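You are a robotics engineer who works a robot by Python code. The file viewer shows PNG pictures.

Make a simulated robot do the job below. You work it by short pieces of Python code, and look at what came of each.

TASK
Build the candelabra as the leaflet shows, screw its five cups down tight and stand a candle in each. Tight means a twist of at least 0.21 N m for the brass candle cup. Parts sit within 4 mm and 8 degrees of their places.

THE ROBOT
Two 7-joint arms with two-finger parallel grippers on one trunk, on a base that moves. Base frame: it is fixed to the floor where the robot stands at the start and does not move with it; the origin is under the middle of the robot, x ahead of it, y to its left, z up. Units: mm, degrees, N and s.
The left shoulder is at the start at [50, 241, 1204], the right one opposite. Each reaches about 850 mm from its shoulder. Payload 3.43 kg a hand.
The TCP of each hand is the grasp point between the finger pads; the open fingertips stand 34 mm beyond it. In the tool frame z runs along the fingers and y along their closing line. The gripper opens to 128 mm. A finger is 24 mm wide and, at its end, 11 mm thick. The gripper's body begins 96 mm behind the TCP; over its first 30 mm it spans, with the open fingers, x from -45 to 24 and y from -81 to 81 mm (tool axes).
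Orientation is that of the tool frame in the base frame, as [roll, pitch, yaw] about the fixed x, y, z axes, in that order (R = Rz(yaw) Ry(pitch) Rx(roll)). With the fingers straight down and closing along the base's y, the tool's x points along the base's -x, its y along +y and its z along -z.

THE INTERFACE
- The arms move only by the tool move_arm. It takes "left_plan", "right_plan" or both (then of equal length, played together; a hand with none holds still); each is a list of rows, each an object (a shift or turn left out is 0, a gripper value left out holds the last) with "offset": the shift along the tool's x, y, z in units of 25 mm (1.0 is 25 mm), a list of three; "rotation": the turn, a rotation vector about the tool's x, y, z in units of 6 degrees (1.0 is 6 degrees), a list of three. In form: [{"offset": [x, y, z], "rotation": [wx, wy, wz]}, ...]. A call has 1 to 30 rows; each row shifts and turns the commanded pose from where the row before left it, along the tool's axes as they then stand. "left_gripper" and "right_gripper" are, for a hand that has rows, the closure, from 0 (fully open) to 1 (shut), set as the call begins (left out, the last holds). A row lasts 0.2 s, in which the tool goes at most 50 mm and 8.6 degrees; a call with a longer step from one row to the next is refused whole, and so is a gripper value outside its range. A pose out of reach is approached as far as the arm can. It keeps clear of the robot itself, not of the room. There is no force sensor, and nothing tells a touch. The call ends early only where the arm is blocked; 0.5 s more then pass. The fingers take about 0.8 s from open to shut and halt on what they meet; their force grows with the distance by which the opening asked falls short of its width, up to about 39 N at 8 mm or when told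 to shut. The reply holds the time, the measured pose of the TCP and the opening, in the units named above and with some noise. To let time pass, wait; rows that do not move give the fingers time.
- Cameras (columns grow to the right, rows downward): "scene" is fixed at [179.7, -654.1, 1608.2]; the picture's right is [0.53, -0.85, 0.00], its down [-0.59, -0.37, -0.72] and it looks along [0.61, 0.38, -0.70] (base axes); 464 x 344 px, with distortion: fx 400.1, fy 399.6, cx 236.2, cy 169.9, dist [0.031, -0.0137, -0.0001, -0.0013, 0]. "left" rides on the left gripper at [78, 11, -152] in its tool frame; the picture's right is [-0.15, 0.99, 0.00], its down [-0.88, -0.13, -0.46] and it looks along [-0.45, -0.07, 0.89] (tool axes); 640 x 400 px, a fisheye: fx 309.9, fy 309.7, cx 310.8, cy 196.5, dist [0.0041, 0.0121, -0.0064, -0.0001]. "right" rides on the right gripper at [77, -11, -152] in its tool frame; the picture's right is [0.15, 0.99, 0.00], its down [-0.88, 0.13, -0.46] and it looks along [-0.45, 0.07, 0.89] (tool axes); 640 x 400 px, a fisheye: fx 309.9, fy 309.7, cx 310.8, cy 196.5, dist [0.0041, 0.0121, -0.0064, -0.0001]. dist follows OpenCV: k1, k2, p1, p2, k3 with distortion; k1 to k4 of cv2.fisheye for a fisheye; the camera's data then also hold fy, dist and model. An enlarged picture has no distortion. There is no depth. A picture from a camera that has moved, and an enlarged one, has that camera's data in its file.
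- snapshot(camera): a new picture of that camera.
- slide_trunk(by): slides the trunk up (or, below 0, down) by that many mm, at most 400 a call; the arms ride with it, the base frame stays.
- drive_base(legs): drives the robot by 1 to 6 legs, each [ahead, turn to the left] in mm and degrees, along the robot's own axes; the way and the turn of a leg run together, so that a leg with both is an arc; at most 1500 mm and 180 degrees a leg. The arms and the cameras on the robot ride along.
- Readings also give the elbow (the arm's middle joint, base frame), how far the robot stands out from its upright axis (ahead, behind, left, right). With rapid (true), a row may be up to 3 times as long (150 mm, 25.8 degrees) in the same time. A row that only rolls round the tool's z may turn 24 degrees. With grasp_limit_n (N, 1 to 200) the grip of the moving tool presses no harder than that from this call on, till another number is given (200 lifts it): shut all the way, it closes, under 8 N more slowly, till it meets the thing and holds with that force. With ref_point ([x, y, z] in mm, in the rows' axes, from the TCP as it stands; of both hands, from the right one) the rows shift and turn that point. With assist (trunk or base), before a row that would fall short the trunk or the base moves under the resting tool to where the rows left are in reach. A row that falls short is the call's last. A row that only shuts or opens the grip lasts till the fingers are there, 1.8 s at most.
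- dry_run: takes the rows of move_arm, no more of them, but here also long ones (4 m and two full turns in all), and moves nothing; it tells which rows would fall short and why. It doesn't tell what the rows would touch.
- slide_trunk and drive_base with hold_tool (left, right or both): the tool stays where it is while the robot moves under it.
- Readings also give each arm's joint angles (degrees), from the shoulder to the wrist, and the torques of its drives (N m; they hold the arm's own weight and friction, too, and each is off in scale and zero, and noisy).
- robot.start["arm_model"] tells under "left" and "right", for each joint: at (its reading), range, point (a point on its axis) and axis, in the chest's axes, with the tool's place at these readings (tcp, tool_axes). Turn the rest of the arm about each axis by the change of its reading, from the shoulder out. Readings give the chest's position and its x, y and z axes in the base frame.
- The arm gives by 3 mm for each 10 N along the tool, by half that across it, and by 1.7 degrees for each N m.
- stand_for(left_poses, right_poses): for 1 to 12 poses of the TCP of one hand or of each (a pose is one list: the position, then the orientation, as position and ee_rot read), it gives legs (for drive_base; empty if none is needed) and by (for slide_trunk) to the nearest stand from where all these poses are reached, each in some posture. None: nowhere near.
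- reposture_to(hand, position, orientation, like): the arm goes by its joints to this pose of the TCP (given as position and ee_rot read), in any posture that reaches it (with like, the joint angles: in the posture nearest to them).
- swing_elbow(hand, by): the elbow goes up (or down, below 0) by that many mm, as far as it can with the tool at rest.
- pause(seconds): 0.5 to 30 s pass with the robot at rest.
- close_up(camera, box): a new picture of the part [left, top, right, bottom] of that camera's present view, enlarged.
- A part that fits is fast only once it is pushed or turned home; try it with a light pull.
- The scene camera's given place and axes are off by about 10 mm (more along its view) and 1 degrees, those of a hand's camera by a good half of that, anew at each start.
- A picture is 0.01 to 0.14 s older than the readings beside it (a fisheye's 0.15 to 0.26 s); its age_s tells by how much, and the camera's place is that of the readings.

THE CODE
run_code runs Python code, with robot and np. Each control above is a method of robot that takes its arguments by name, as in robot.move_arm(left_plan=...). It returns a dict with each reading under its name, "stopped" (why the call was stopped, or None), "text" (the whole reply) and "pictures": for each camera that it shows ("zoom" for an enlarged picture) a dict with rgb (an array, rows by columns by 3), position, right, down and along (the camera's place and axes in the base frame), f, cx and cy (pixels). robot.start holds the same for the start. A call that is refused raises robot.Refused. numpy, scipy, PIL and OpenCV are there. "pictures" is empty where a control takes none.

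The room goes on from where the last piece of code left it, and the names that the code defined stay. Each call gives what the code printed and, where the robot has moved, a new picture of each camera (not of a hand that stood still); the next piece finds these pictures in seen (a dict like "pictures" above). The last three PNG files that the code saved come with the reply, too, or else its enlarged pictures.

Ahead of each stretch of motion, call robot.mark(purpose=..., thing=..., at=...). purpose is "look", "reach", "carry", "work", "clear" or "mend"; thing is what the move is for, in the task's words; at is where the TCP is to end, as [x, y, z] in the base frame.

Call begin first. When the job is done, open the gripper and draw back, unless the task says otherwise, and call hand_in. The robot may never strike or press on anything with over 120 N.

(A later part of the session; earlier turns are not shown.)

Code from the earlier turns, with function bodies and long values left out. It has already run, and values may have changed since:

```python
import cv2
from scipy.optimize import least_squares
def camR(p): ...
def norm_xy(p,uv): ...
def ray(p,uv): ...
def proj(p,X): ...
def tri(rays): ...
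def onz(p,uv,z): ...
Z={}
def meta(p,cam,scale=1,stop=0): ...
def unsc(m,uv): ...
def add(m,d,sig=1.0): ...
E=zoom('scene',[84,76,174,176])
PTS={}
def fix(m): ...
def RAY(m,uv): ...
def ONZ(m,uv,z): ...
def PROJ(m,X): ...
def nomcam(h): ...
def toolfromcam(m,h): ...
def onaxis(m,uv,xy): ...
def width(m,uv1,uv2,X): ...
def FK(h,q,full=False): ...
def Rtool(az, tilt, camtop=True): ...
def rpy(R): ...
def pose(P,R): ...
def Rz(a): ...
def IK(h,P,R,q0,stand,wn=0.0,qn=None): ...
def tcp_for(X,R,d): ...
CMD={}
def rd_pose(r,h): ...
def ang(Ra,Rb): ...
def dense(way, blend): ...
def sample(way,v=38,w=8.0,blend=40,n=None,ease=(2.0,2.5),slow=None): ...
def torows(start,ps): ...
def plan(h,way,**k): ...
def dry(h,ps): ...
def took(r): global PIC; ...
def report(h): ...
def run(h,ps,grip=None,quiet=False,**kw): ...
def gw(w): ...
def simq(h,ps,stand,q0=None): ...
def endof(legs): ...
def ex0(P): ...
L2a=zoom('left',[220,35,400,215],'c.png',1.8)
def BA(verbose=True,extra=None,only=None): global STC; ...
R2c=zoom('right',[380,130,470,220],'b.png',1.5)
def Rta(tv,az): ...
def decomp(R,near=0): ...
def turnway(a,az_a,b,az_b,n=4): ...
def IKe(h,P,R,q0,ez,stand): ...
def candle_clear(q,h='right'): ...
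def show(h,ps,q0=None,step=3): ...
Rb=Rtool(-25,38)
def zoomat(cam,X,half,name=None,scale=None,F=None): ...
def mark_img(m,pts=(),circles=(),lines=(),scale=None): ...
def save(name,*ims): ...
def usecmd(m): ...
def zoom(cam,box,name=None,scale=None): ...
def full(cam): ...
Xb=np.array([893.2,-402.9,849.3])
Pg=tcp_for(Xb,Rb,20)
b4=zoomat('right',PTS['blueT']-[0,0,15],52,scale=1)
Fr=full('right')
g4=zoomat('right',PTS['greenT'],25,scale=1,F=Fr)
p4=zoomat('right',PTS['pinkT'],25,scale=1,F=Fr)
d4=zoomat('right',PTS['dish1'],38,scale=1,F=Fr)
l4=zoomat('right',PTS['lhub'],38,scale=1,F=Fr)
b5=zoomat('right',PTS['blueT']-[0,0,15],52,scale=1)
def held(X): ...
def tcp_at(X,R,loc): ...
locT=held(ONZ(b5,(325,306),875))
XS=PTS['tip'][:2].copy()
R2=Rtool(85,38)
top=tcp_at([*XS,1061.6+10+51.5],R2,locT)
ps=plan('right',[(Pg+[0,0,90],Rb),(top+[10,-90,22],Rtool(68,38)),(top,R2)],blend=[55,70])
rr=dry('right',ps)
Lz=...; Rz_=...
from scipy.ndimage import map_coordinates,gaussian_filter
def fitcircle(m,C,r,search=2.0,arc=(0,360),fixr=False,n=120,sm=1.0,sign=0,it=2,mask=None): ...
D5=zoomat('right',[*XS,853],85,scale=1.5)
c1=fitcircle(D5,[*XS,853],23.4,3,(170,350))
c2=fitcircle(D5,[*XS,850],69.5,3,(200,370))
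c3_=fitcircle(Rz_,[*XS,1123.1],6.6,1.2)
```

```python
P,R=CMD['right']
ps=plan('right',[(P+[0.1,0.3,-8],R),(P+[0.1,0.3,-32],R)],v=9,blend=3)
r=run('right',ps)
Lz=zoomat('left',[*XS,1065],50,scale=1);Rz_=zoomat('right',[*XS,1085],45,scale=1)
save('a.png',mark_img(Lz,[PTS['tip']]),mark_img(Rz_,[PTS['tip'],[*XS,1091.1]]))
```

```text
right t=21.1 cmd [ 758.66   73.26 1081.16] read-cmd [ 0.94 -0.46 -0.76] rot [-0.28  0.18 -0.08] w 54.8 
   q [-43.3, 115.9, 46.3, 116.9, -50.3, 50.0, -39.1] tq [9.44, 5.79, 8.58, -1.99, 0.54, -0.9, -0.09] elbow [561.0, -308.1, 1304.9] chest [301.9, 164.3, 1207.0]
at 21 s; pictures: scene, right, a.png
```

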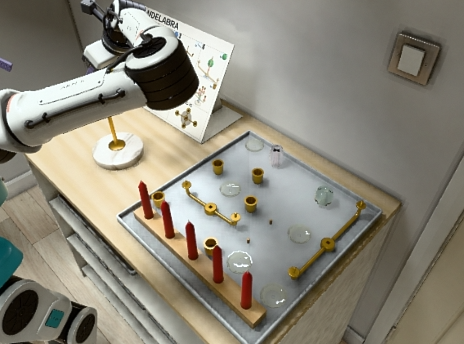

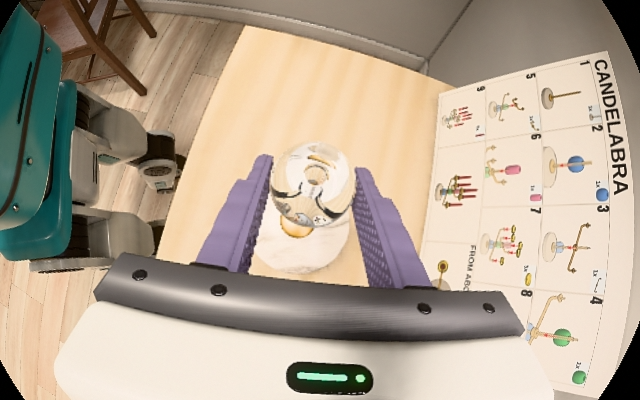

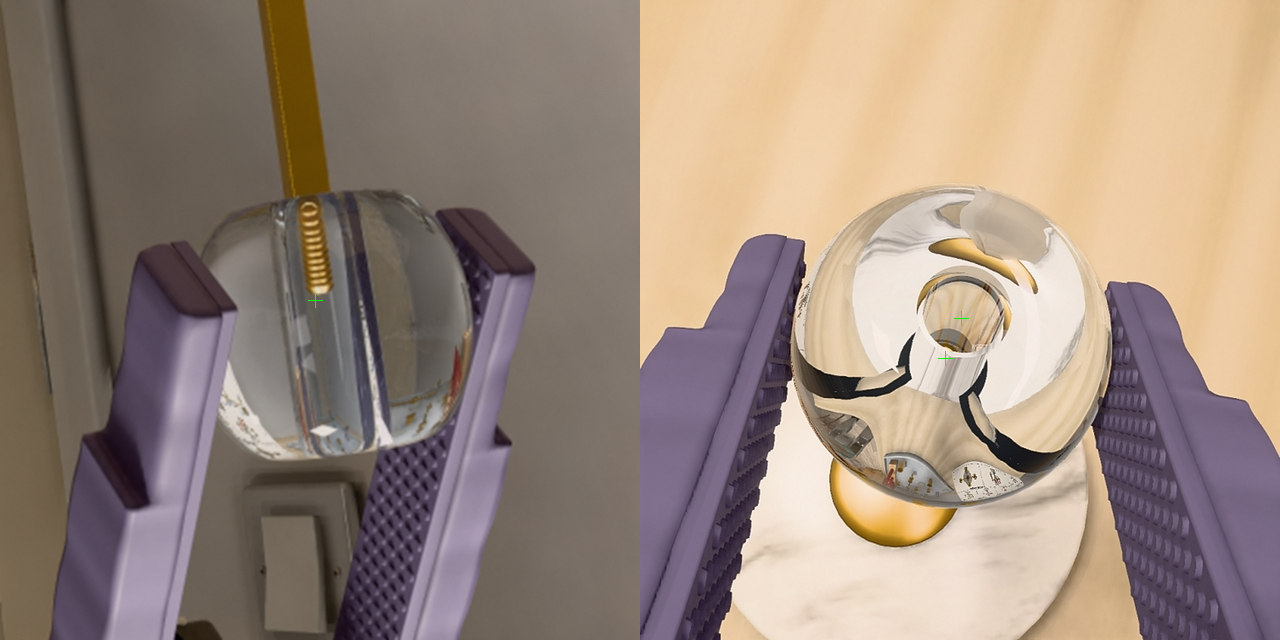

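```python
P,R=CMD['right']
ps=plan('right',[([P[0]+0.8,P[1]+0.1,899.2],R)],v=20,ease=(2,4))
rr=dry('right',ps); show('right',ps,step=6)
if 'every row' in rr['text']:
    r=run('right',ps)
    Lz=zoomat('left',[*XS,870],55,scale=1);Rz_=zoomat('right',[*XS,905],45,scale=1)
    save('a.png',mark_img(Lz,[PTS['foot']]),mark_img(Rz_,[PTS['tip'],[*XS,909]]))
```

```text
13 rows; every row is in reach
  [-44. 116.  46. 117. -50.  50. -40.] 0.0 [ 562. -306. 1300.] 354 cand 300
  [-57. 117.  41. 117. -57.  35. -45.] 0.0 [ 586. -297. 1274.] 352 cand 236
  [-66. 123.  36. 113. -53.  23. -55.] 0.0 [ 614. -276. 1261.] 369 cand 190
right t=24.0 cmd [759.46  73.36 899.2 ] read-cmd [ 0.14 -0.96 -1.7 ] rot [-0.19  0.17 -0.08] w 55.0 
   q [-63.5, 124.9, 31.6, 113.4, -46.8, 20.9, -59.1] tq [10.88, 4.04, 7.51, -0.06, 0.24, -0.72, -0.03] elbow [621.9, -269.2, 1272.7] chest [301.4, 165.6, 1204.5]
at 24 s; pictures: scene, right, a.png
```

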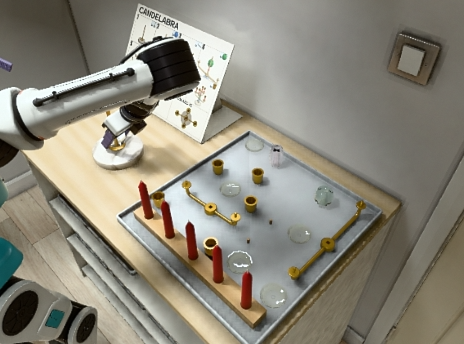

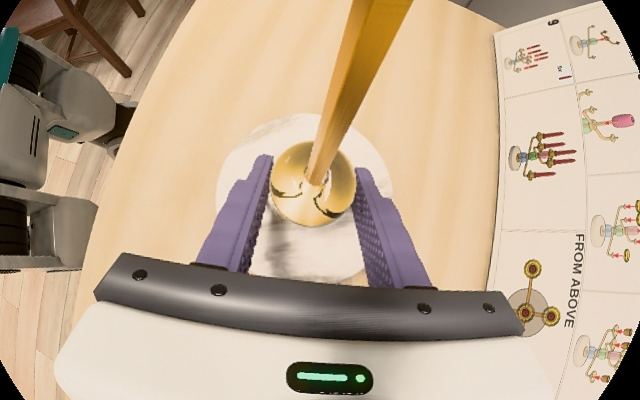

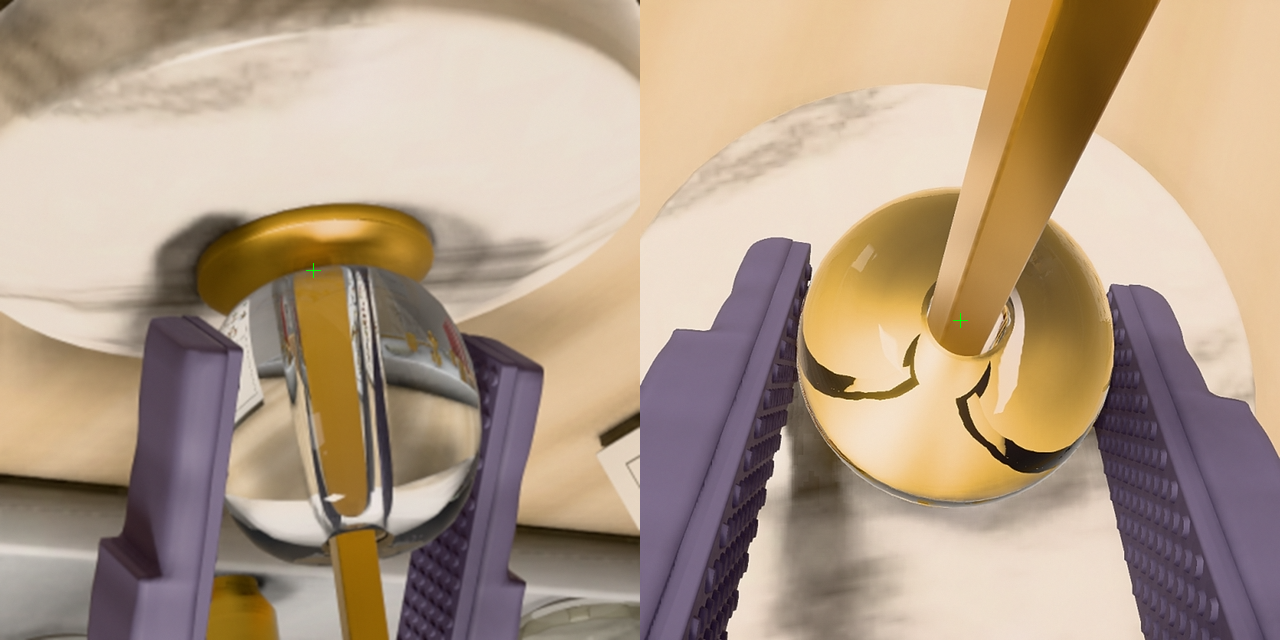

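```python
L7=zoomat('left',[*XS,878],38,scale=1.6)
XL=np.array([760.1,85.35])
save('a.png',mark_img(L7,[[*XL,z] for z in (850,855,860,865,905,910,915)],[([*XL,853],24),([*XL,858],17),([*XL,909],6.6),([*XL,883.5],28)]))
S7=zoomat('scene',[*XS,878],55,'b.png')
```

```text
at 24 s; pictures: a.png, b.png
```

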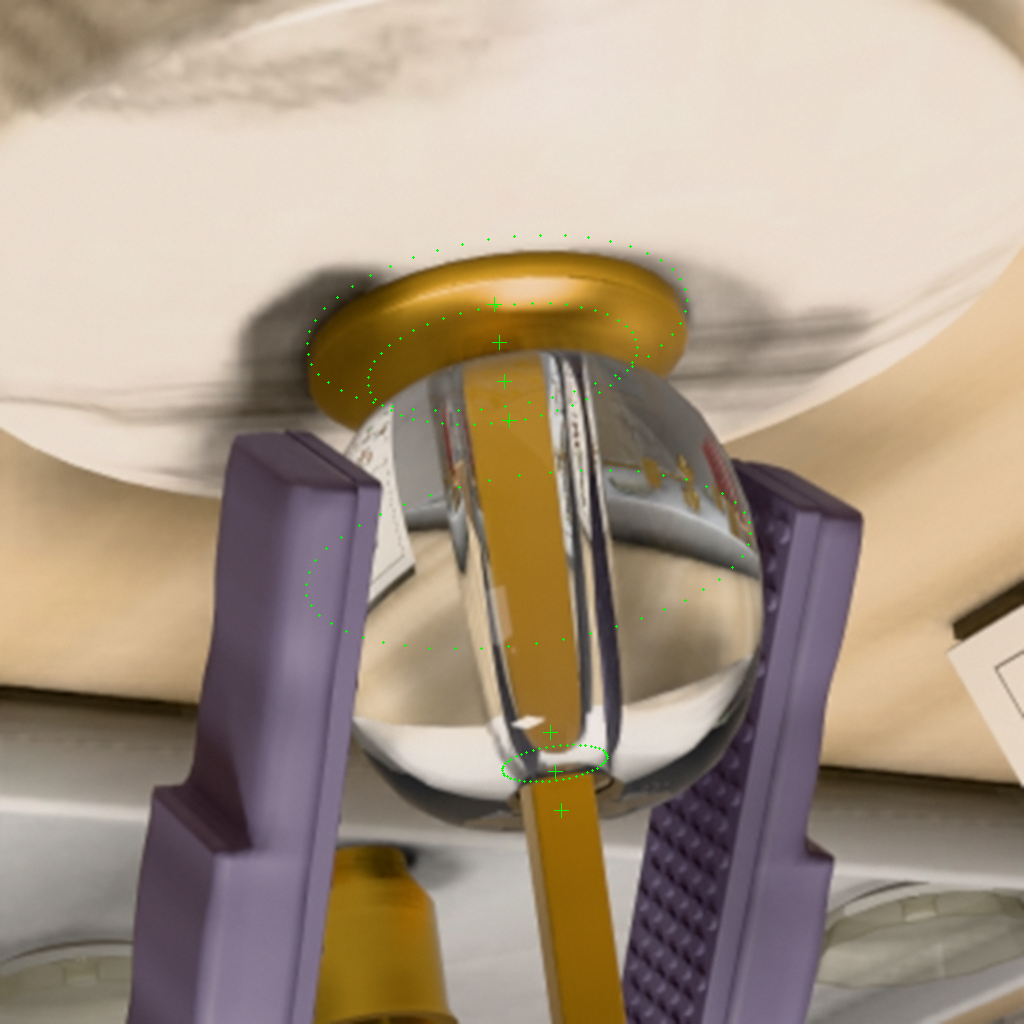

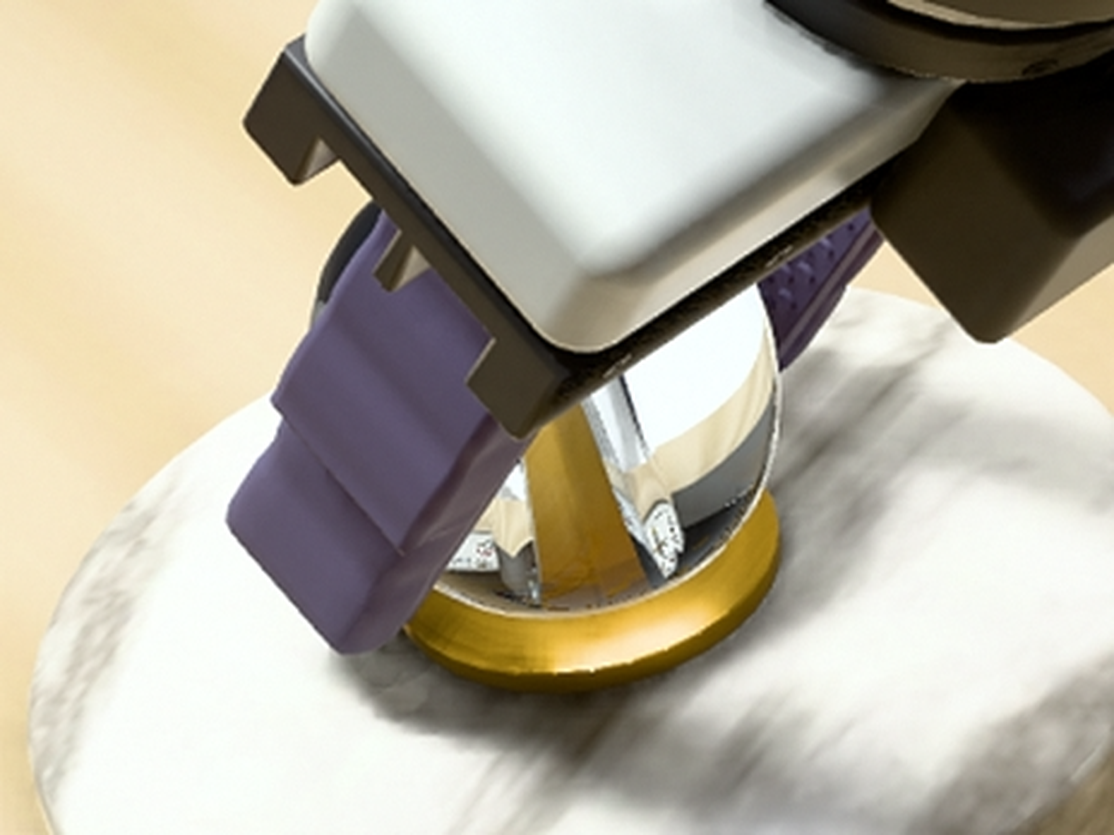

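```python
L7b=zoom('left',[220,35,400,215],scale=1.8)
a=cv2.resize(L2a['rgb'],None,fx=1.8,fy=1.8);b=cv2.resize(L7b['rgb'],None,fx=1.8,fy=1.8)
ga=cv2.cvtColor(a,cv2.COLOR_RGB2GRAY);gb=cv2.cvtColor(b,cv2.COLOR_RGB2GRAY)
save('a.png',np.dstack([ga,gb,gb]))
print(L2a['position'],L7b['position'],L7b['given'][0])
```

```text
[ 574.8  519.3 1070.3] [ 573.71  520.18 1069.08] [ 573.5  520.4 1068.5]
at 24 s; pictures: a.png
```

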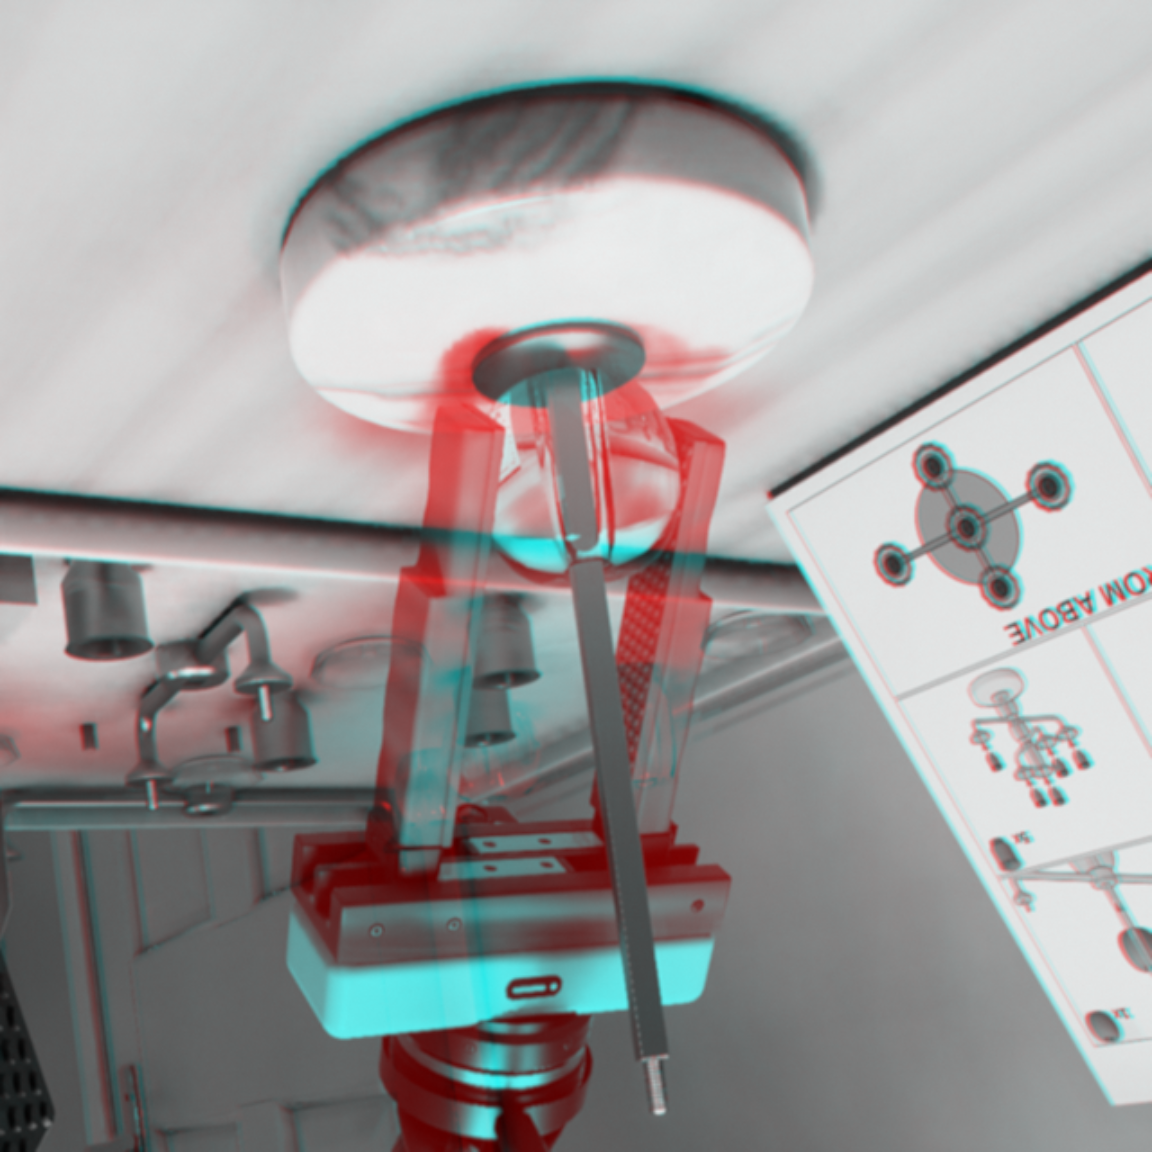

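```python
P,R=CMD['right']
r=run('right',plan('right',[(P+[0,0,-3],R)],n=2))
L8=zoomat('left',[*XS,878],38,scale=1.6)
def diff(m1,m2,s=1):
    g=[cv2.resize(cv2.cvtColor(m['rgb'],cv2.COLOR_RGB2GRAY),None,fx=s,fy=s) for m in (m1,m2)]; return np.dstack([g[0],g[1],g[1]])
save('a.png',diff(L7,L8,1.6))
```

```text
right t=24.6 cmd [759.46  73.36 896.2 ] read-cmd [ 0.14 -0.96  1.1 ] rot [-0.09  0.09 -0.04] w 55.0 
   q [-63.7, 125.0, 31.7, 113.3, -46.8, 20.9, -59.2] tq [7.76, 3.52, 6.15, -0.63, 0.13, -0.36, -0.17] elbow [618.7, -267.7, 1272.1] chest [301.0, 165.5, 1204.6]
at 25 s; pictures: scene, a.png
```

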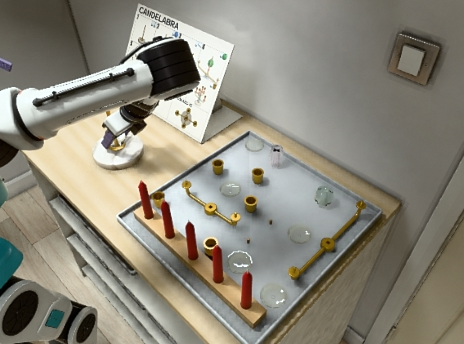

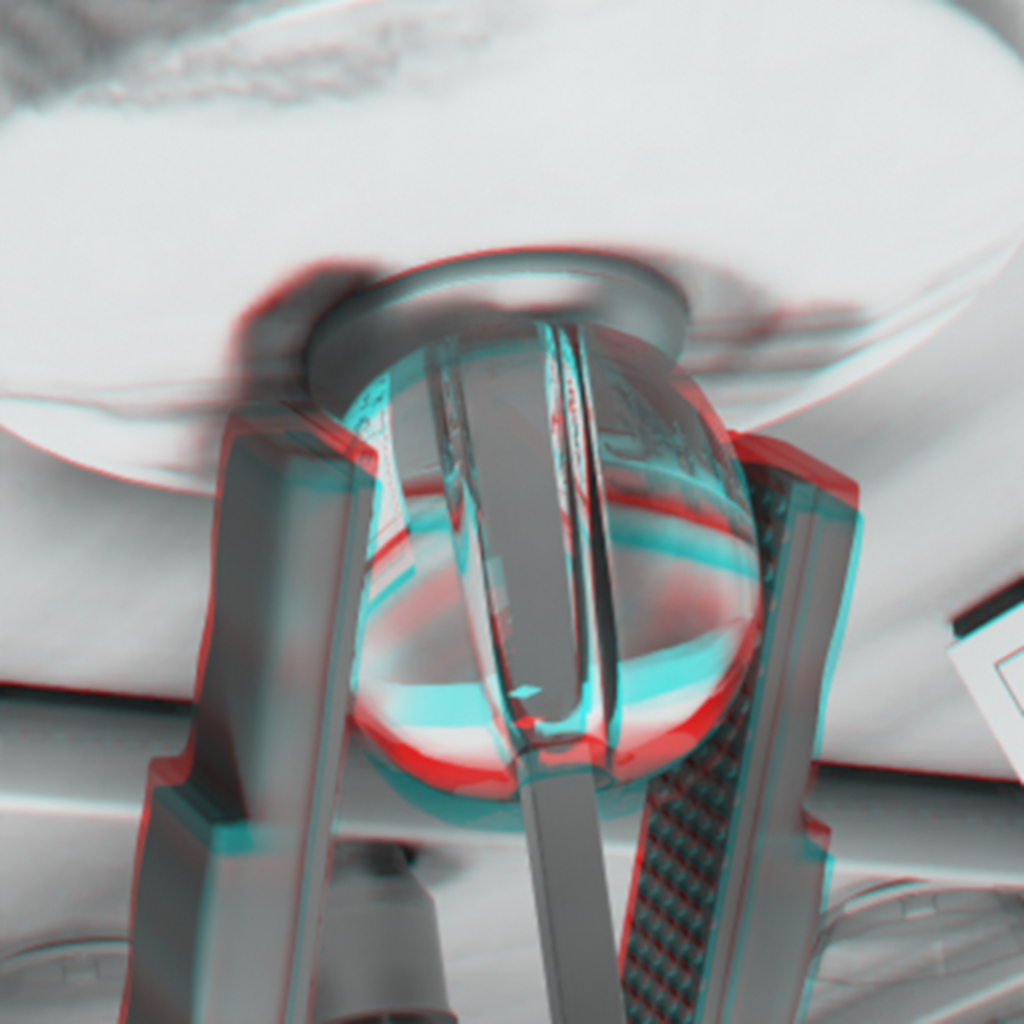

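```python
def settle(h='right',quiet=False):
    r=robot.pause(seconds=0.5); took(r)
    if not quiet: report(h)
P,R=CMD['right']
dl=PTS['lF']-PTS['lN']; azl=np.degrees(np.arctan2(dl[1],dl[0])); print(azl,np.linalg.norm(dl))
def fdir(a): return np.array([np.cos(np.radians(a)),np.sin(np.radians(a)),0])
Rl=Rtool(azl,25); Pl=np.array([*PTS['lhub'][:2],861.9])-8.5*fdir(azl)
robot.mark(purpose='clear',thing='blue bead',at=(P-70*fdir(85)+[0,0,50]).tolist())
r=run('right',[CMD['right']],grip=gw(72),quiet=True)
ps=plan('right',[(P-75*fdir(85)+[0,0,55],R),([765,-330,1010],Rtool(25,28)),(Pl+[0,0,65],Rl)],blend=[50,120])
rr=dry('right',ps); show('right',ps,step=5)
if 'every row' in rr['text']:
    robot.mark(purpose='reach',thing='long arm',at=Pl.tolist())
    r=run('right',ps,quiet=True); settle()
    H9=zoomat('right',PTS['lhub'],55,scale=1.6); save('a.png',mark_img(H9,[PTS['lhub']],[(PTS['lhub'],16)]))
    Lz=zoomat('left',[*XS,878],45,'b.png',scale=1)
```

```text
-14.119570922530018 260.9850808973793
20 rows; every row is in reach
  [-62. 123.  31. 114. -47.  23. -60.] 0.0 [ 609. -278. 1271.] 367 cand 190
  [-37.  79.  36. 117. -76.  65. -40.] 0.0 [ 442. -364. 1153.] 353 cand 182
  [-42.  64.  60. 107. -90.  84. -27.] 0.0 [ 383. -355. 1106.] 394 cand 181
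  [ -43.   64.   63.   84. -102.   80.  -21.] 0.0 [ 381. -356. 1109.] 479 cand 169
  [ -39.   70.   54.   63. -102.   70.  -18.] 0.0 [ 410. -361. 1126.] 542 cand 160
right t=30.6 cmd [ 753.04 -556.77  926.9 ] read-cmd [-1.94 -0.63  1.5 ] rot [-0.15  0.14  0.34] w 71.8 
   q [-31.7, 67.4, 53.7, 63.2, -108.1, 74.4, -19.5] tq [1.25, 14.31, 6.81, 2.89, 0.18, -0.4, -0.09] elbow [413.1, -356.8, 1110.1] chest [301.9, 164.6, 1204.4]
at 31 s; pictures: scene, right, a.png, b.png
```

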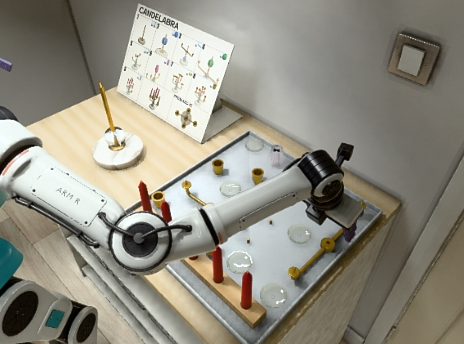

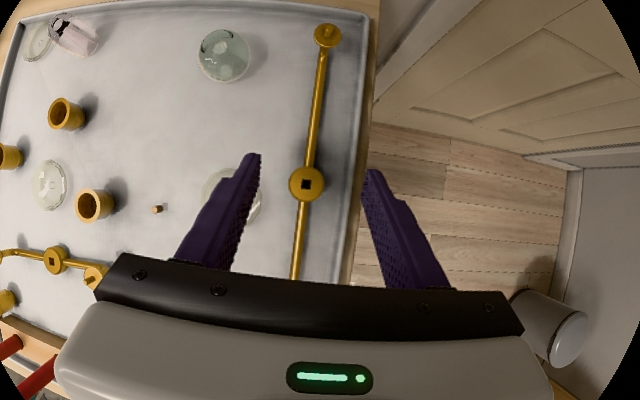

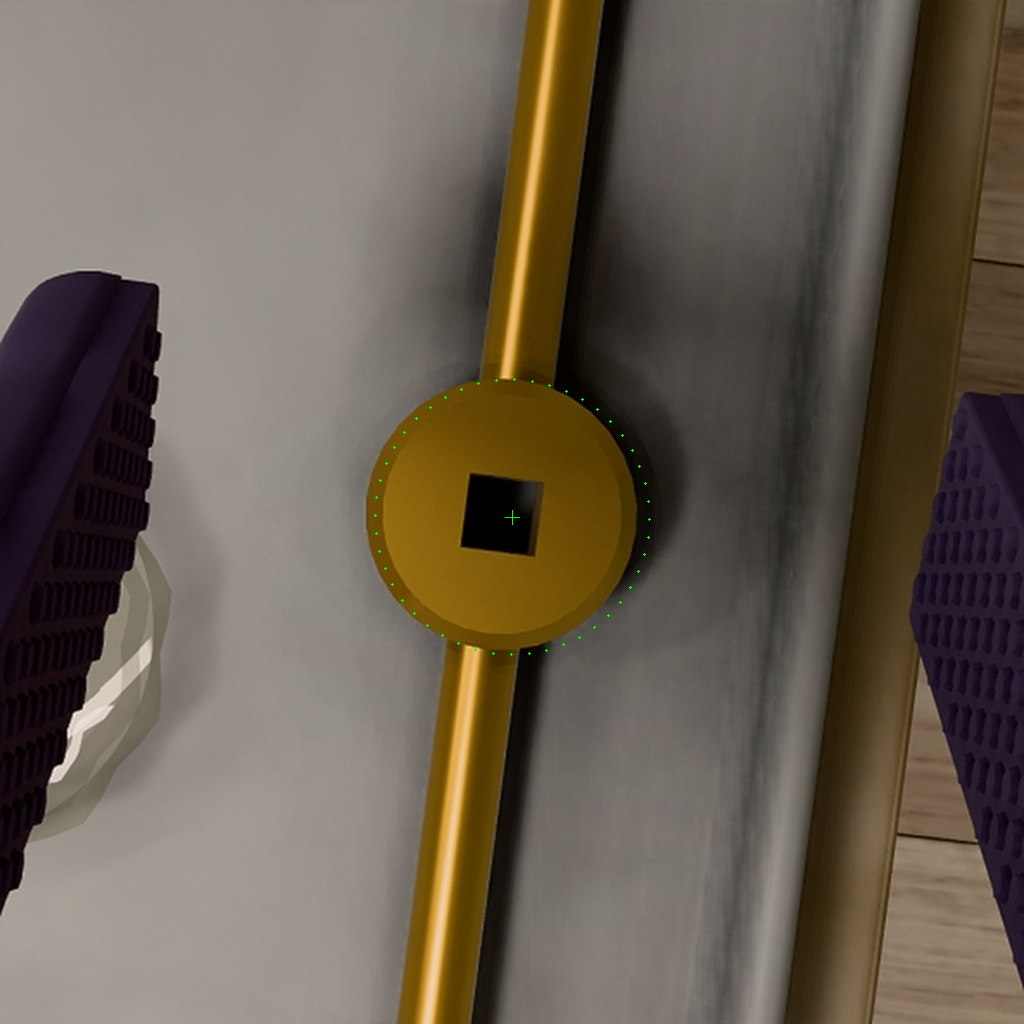

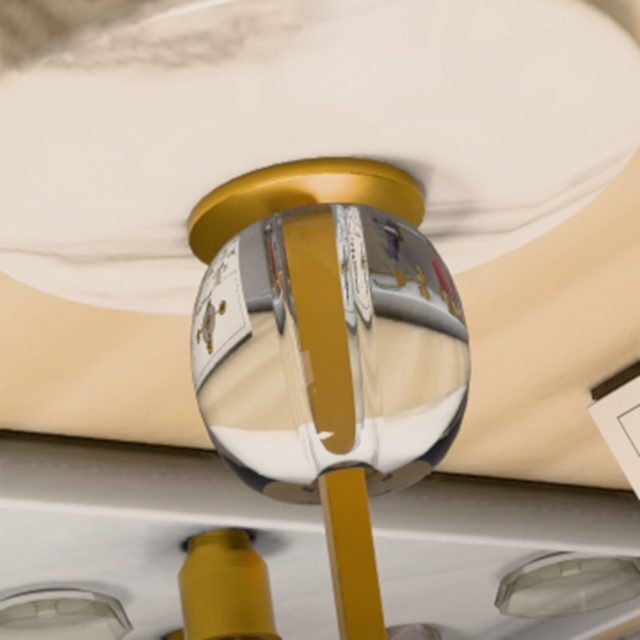

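```python
ch=fitcircle(H9,[761.3,-557.6,839],16,1.0); print(ch)
sq=[ONZ(H9,u,840.6) for u in [(470,474),(544,482),(535,556),(461,547)]]; print(np.mean(sq,0),[np.linalg.norm(sq[i]-sq[i-1]) for i in range(4)],[np.degrees(np.arctan2(*(sq[i]-sq[i-1])[[1,0]])) for i in range(4)])
a_=ONZ(H9,(566,0),832);b_=ONZ(H9,(436,1024),832); print('rod az',np.degrees(np.arctan2(*(a_-b_)[[1,0]])))
Fr=full('right'); f9=zoomat('right',PTS['lF'],25,scale=1,F=Fr); print(fitcircle(f9,[*PTS['lF'][:2],865],12,2.5))
hub=np.mean(sq,0)
Pl=np.array([*hub[:2],861.6])-8.5*fdir(azl)
r=run('right',plan('right',[(Pl+[0,0,22],Rl),(Pl,Rl)],v=14,blend=10),grip=gw(39),quiet=True); settle()
H10=zoomat('right',hub,42,scale=1.6); save('a.png',mark_img(H10,[hub],[(hub,16)]))
S10=zoomat('scene',hub,50,'b.png',scale=2)
```

```text
(array([ 761.76, -557.68,  839.  ]), 15.863471366216181, 0.028, 0.99)
[ 761.68 -557.75  840.6 ] [np.float64(8.549858863449394), np.float64(8.667686781652852), np.float64(8.68191703861906), np.float64(8.690357942058833)] [np.float64(-13.891967581810412), np.float64(-102.90587524113849), np.float64(166.26600944503497), np.float64(76.22105802455134)]
rod az -14.06876626425282
(array([ 888.23, -590.03,  865.  ]), 11.66917772437496, 0.091, 0.72)
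right t=32.7 cmd [ 753.43 -555.67  861.6 ] read-cmd [0.77 0.67 0.2 ] rot [0.22 0.15 0.  ] w 39.4 
   q [-26.7, 65.2, 41.5, 58.5, -106.2, 65.2, -21.5] tq [1.42, 15.14, 6.73, 2.59, 0.17, -0.36, -0.09] elbow [415.6, -350.6, 1092.5] chest [301.9, 164.7, 1204.4]
at 33 s; pictures: scene, right, a.png, b.png
```

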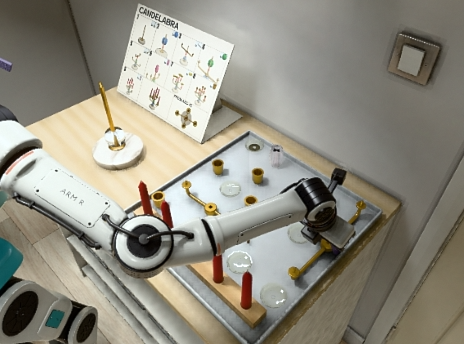

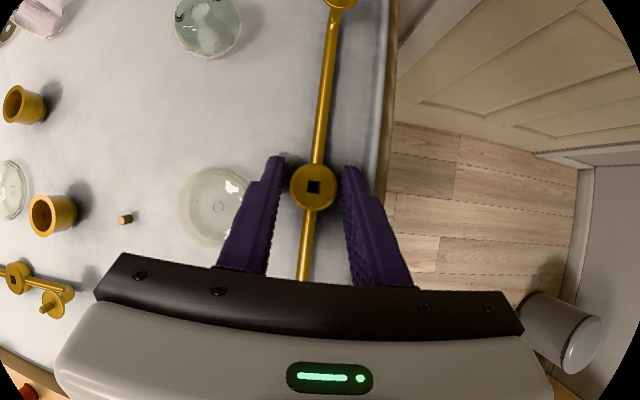

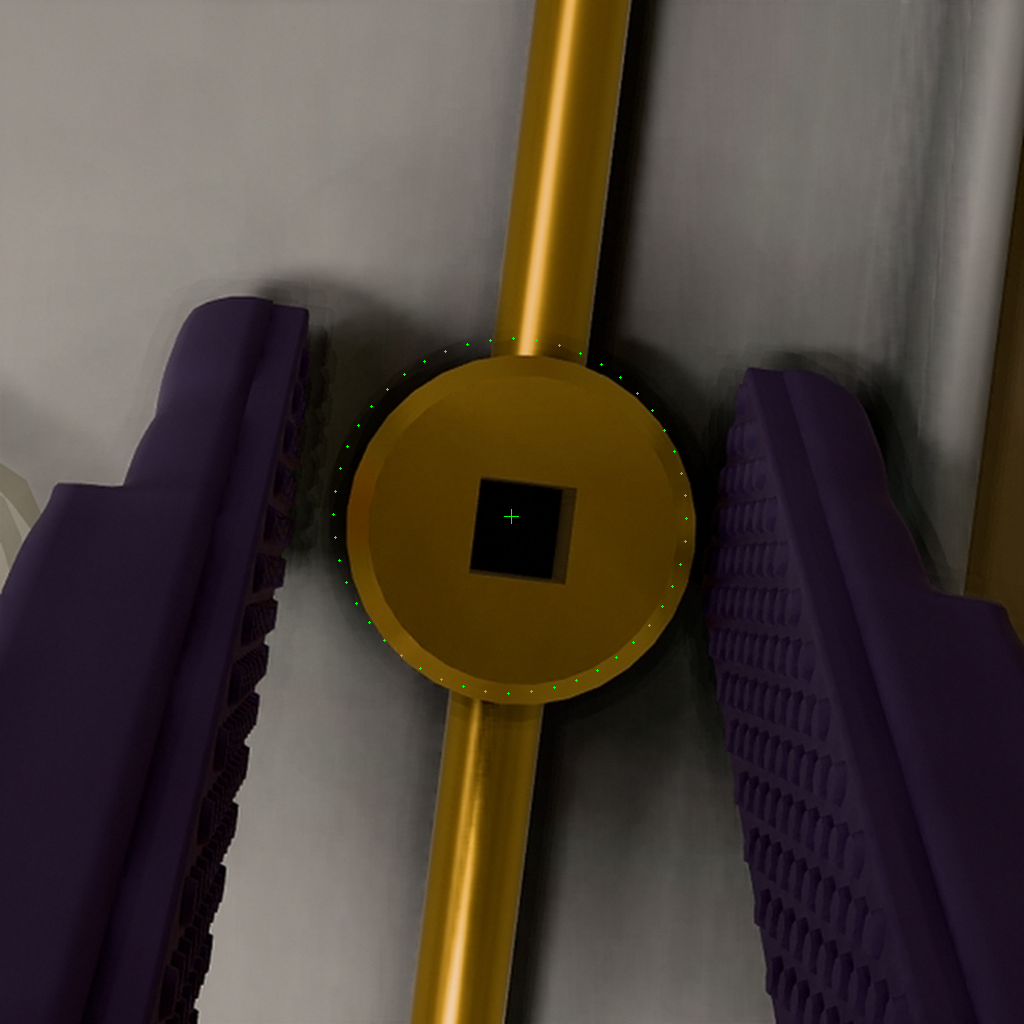

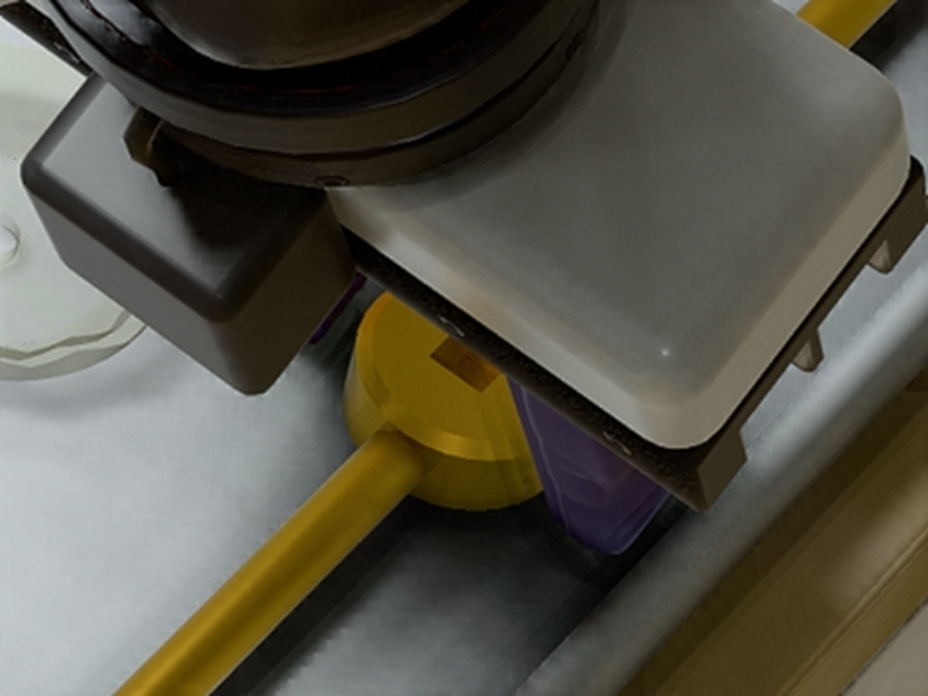

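```python
r=run('right',[CMD['right']],grip=1,grasp_limit_n=39,quiet=True); settle()
H11=zoomat('right',hub,22,scale=1.6); save('a.png',mark_img(H11,[hub],[(hub,16)]))
ch=fitcircle(H11,[*hub[:2],839],15.9,2.5); print(ch, held(ch[0]))
```

```text
right t=34.0 cmd [ 753.43 -555.67  861.6 ] read-cmd [0.67 0.57 0.3 ] rot [ 0.14  0.17 -0.04] w 25.4 
   q [-26.8, 65.2, 41.5, 58.6, -106.2, 65.2, -21.4] tq [1.68, 15.09, 6.58, 2.78, 0.34, -0.38, -0.06] elbow [415.6, -350.6, 1092.5] chest [301.8, 164.6, 1204.4]
(array([ 760.64, -557.39,  839.  ]), 15.917242279658696, 0.038, 0.61) [-2.83 -0.09 23.61]
at 34 s; pictures: scene, right, a.png
```

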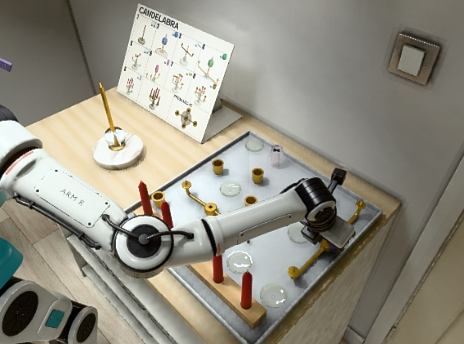

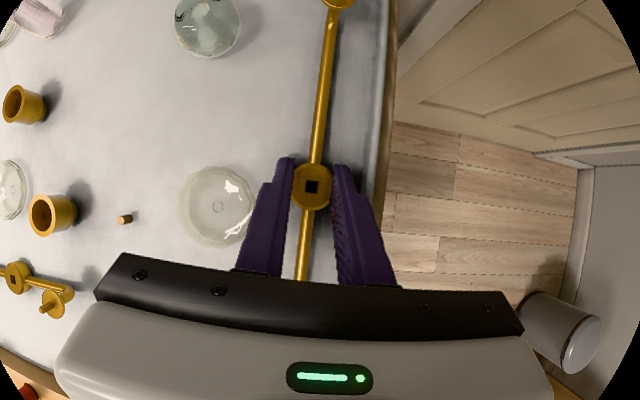

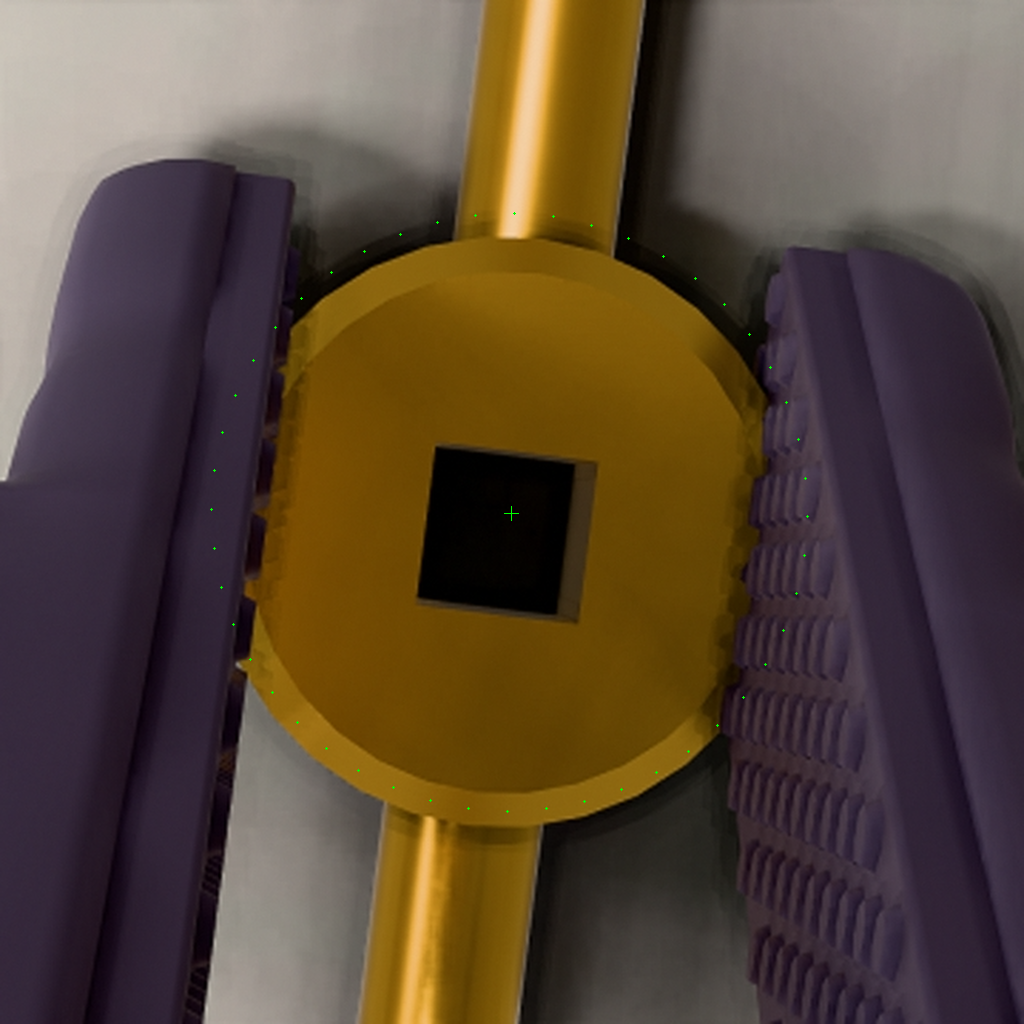

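```python
sq=[ONZ(H11,u,840.6) for u in [(435,446),(598,461),(579,624),(416,603)]]; locH=held(np.mean(sq,0)); print(locH)
XS=np.array([759.8,85.3]); azs=100.3
R2=Rtool(azs,25); top=tcp_at([*XS,1086.6],R2,locH)
robot.mark(purpose='carry',thing='long arm',at=tcp_at([*XS,925],R2,locH).tolist())
ps=plan('right',[(Pl+[0,0,110],Rl),([755,-200,1122],Rtool(62,25)),(top+[0,-15,14],R2),(top,R2)],blend=[70,120,14],v=36,w=7)
rr=dry('right',ps); show('right',ps,step=5)
for P,R in ps[::2]:
    hb=P+R@locH; f_=R@Rl.T@fdir(azl); print(np.round(hb),np.round(hb+130*f_),np.round(hb-130*f_))
```

```text
[-2.19 -0.04 22.15]
24 rows; every row is in reach
  [ -28.   66.   43.   59. -106.   67.  -21.] 0.0 [ 416. -351. 1095.] 550 cand 118
  [ -34.   66.   65.   79. -106.   90.  -23.] 0.0 [ 404. -357. 1109.] 495 cand 180
  [-32.  70.  66.  98. -90. 102. -30.] 0.0 [ 419. -361. 1126.] 430 cand 198
  [-33.  88.  59. 107. -68.  95. -35.] 0.0 [ 471. -362. 1202.] 393 cand 241
  [-45. 116.  60. 108. -52.  76. -44.] 0.0 [ 564. -303. 1303.] 392 cand 302
  [-51. 126.  62. 105. -50.  71. -46.] 0.0 [ 602. -263. 1321.] 401 cand 303
[ 761. -557.  852.] [ 887. -589.  852.] [ 635. -526.  852.]
[ 761. -555.  915.] [ 887. -586.  915.] [ 634. -524.  915.]
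[ 761. -512.  968.] [ 891. -523.  968.] [ 631. -501.  968.]
[ 761. -448.  996.] [ 890. -428.  996.] [ 633. -467.  996.]
[ 761. -383. 1022.] [ 881. -334. 1022.] [ 641. -432. 1022.]
[ 760. -318. 1049.] [ 866. -242. 1049.] [ 655. -394. 1049.]
[ 760. -252. 1074.] [ 845. -154. 1074.] [ 675. -351. 1074.]
[ 759. -184. 1091.] [ 821.  -70. 1091.] [ 697. -299. 1091.]
[ 759. -115. 1099.] [ 797.    9. 1099.] [ 721. -239. 1099.]
[ 759.  -45. 1101.] [ 774.   84. 1101.] [ 744. -175. 1101.]
[ 760.   24. 1101.] [ 752.  154. 1101.] [ 768. -106. 1101.]
[ 760.   79. 1093.] [ 737.  207. 1093.] [ 783.  -49. 1093.]
at 34 s; pictures: scene
```

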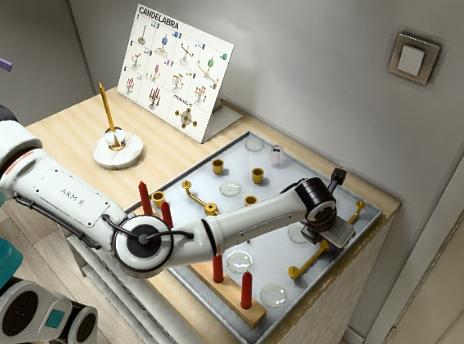

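```python
r=run('right',ps,quiet=True); settle()
H12=zoomat('right',[*XS,1086],14,scale=1.6); save('a.png',mark_img(H12,[[*XS,1086.6],[*XS,1046.6]]))
Lz=zoomat('left',[*XS,1070],32,scale=1.6); save('b.png',mark_img(Lz,[[*XS,1061.5]]))
```

```text
right t=39.7 cmd [ 761.16   78.05 1107.6 ] read-cmd [ 0.14 -0.15 -2.  ] rot [ 0.1   0.02 -0.1 ] w 25.4 
   q [-50.3, 126.5, 60.9, 105.7, -49.4, 70.3, -46.2] tq [10.9, 3.81, 8.51, -2.59, 0.58, -0.5, -0.08] elbow [604.4, -264.6, 1323.3] chest [302.3, 164.5, 1202.4]
at 40 s; pictures: scene, right, a.png, b.png
```

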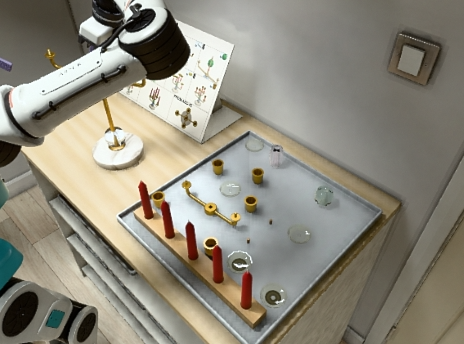

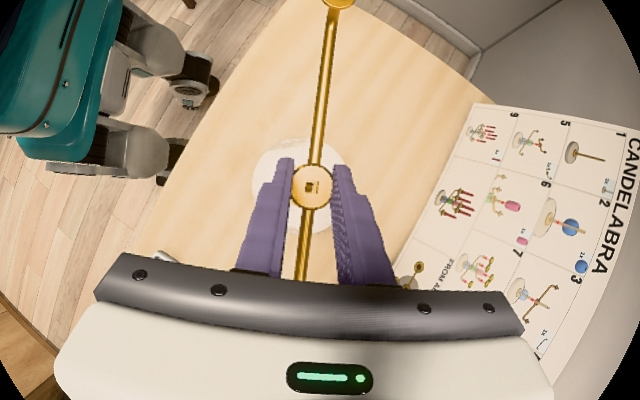

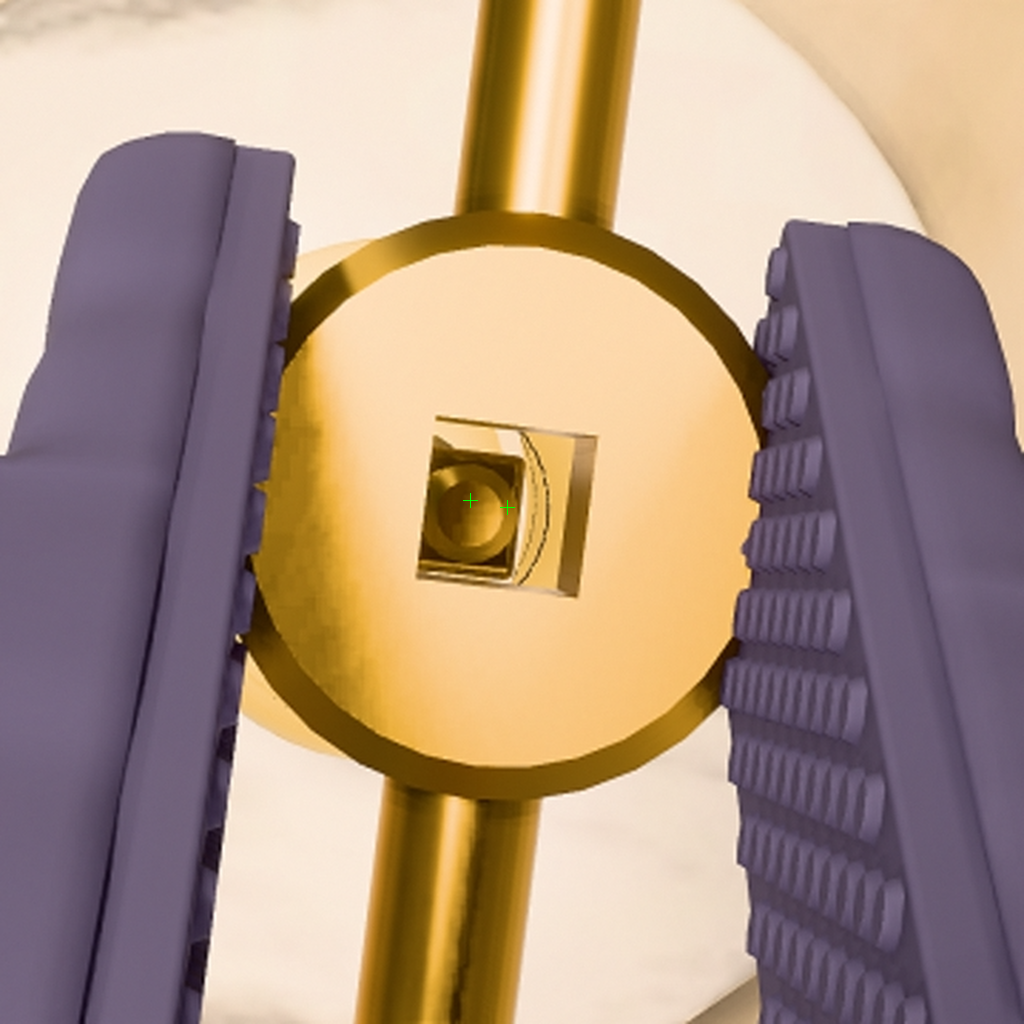

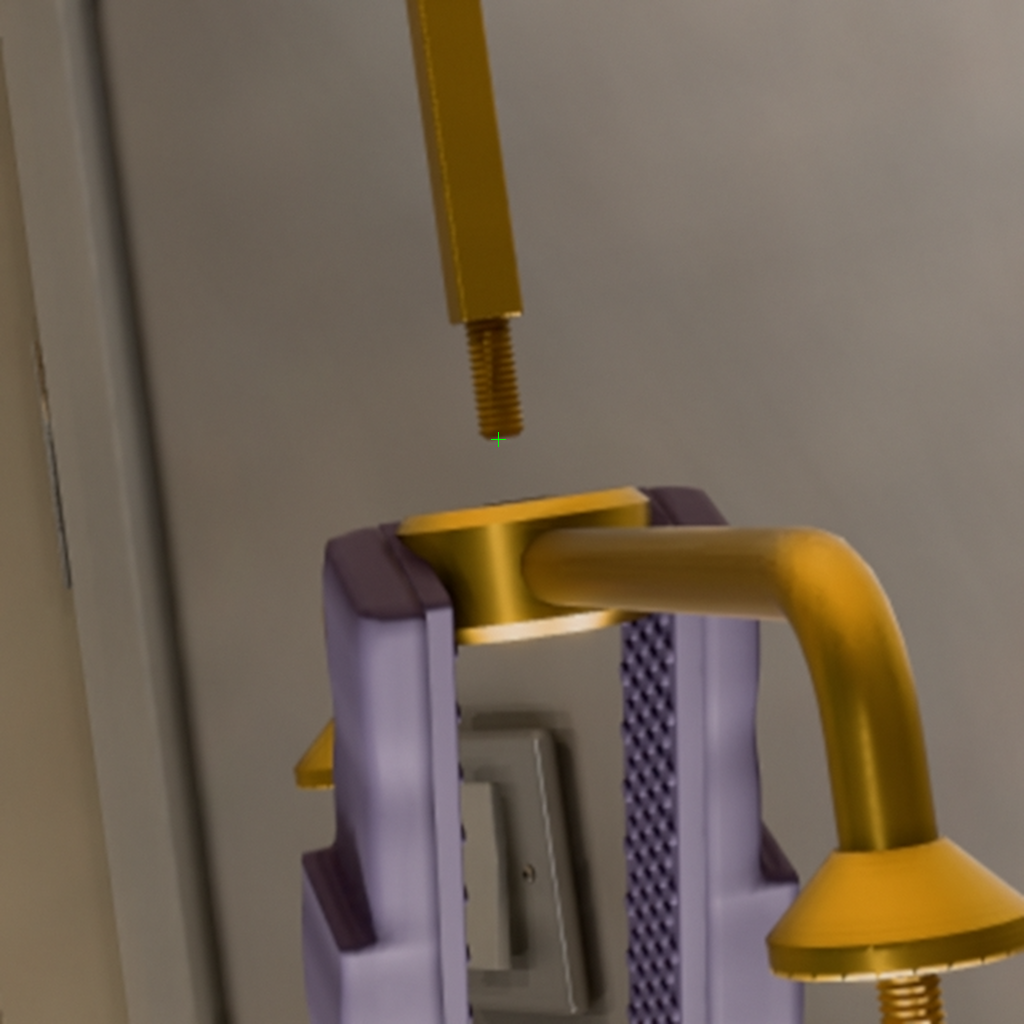

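```python
def ortho(m,C,half,ppm,az=90,grid=1.0):
    # top view on the plane z=C[2]; picture up = azimuth az
    f=fdir(az);rt=fdir(az-90); n=int(2*half*ppm); g=(np.arange(n)+0.5)/ppm-half
    X=np.array(C)+g[None,:,None]*rt-g[:,None,None]*f
    U=PROJ(dict(m,scale=1),X.reshape(-1,3)).reshape(n,n,2).astype(np.float32)
    im=cv2.remap(m['rgb'],U[...,0],U[...,1],cv2.INTER_CUBIC)
    if grid:
        for a in np.arange(-np.floor(half/grid),np.floor(half/grid)+1)*grid:
            for b in np.arange(-np.floor(half/grid),np.floor(half/grid)+1)*grid:
                cv2.circle(im,(int((a+half)*ppm),int((b+half)*ppm)),3 if a==0 and b==0 else 1,(0,255,0) if a and b else (0,120,255),-1)
    return im
H12b=zoomat('right',[*XS,1075],8,scale=1.6)
print(H12b['f'])
save('a.png',ortho(H12b,[*XS,1086.6],6,40,azs),ortho(H12b,[*XS,1061.5],6,40,azs),ortho(H12b,[*XS,1046.5],6,40,azs))
```

```text
2387.5
at 40 s; pictures: a.png
```

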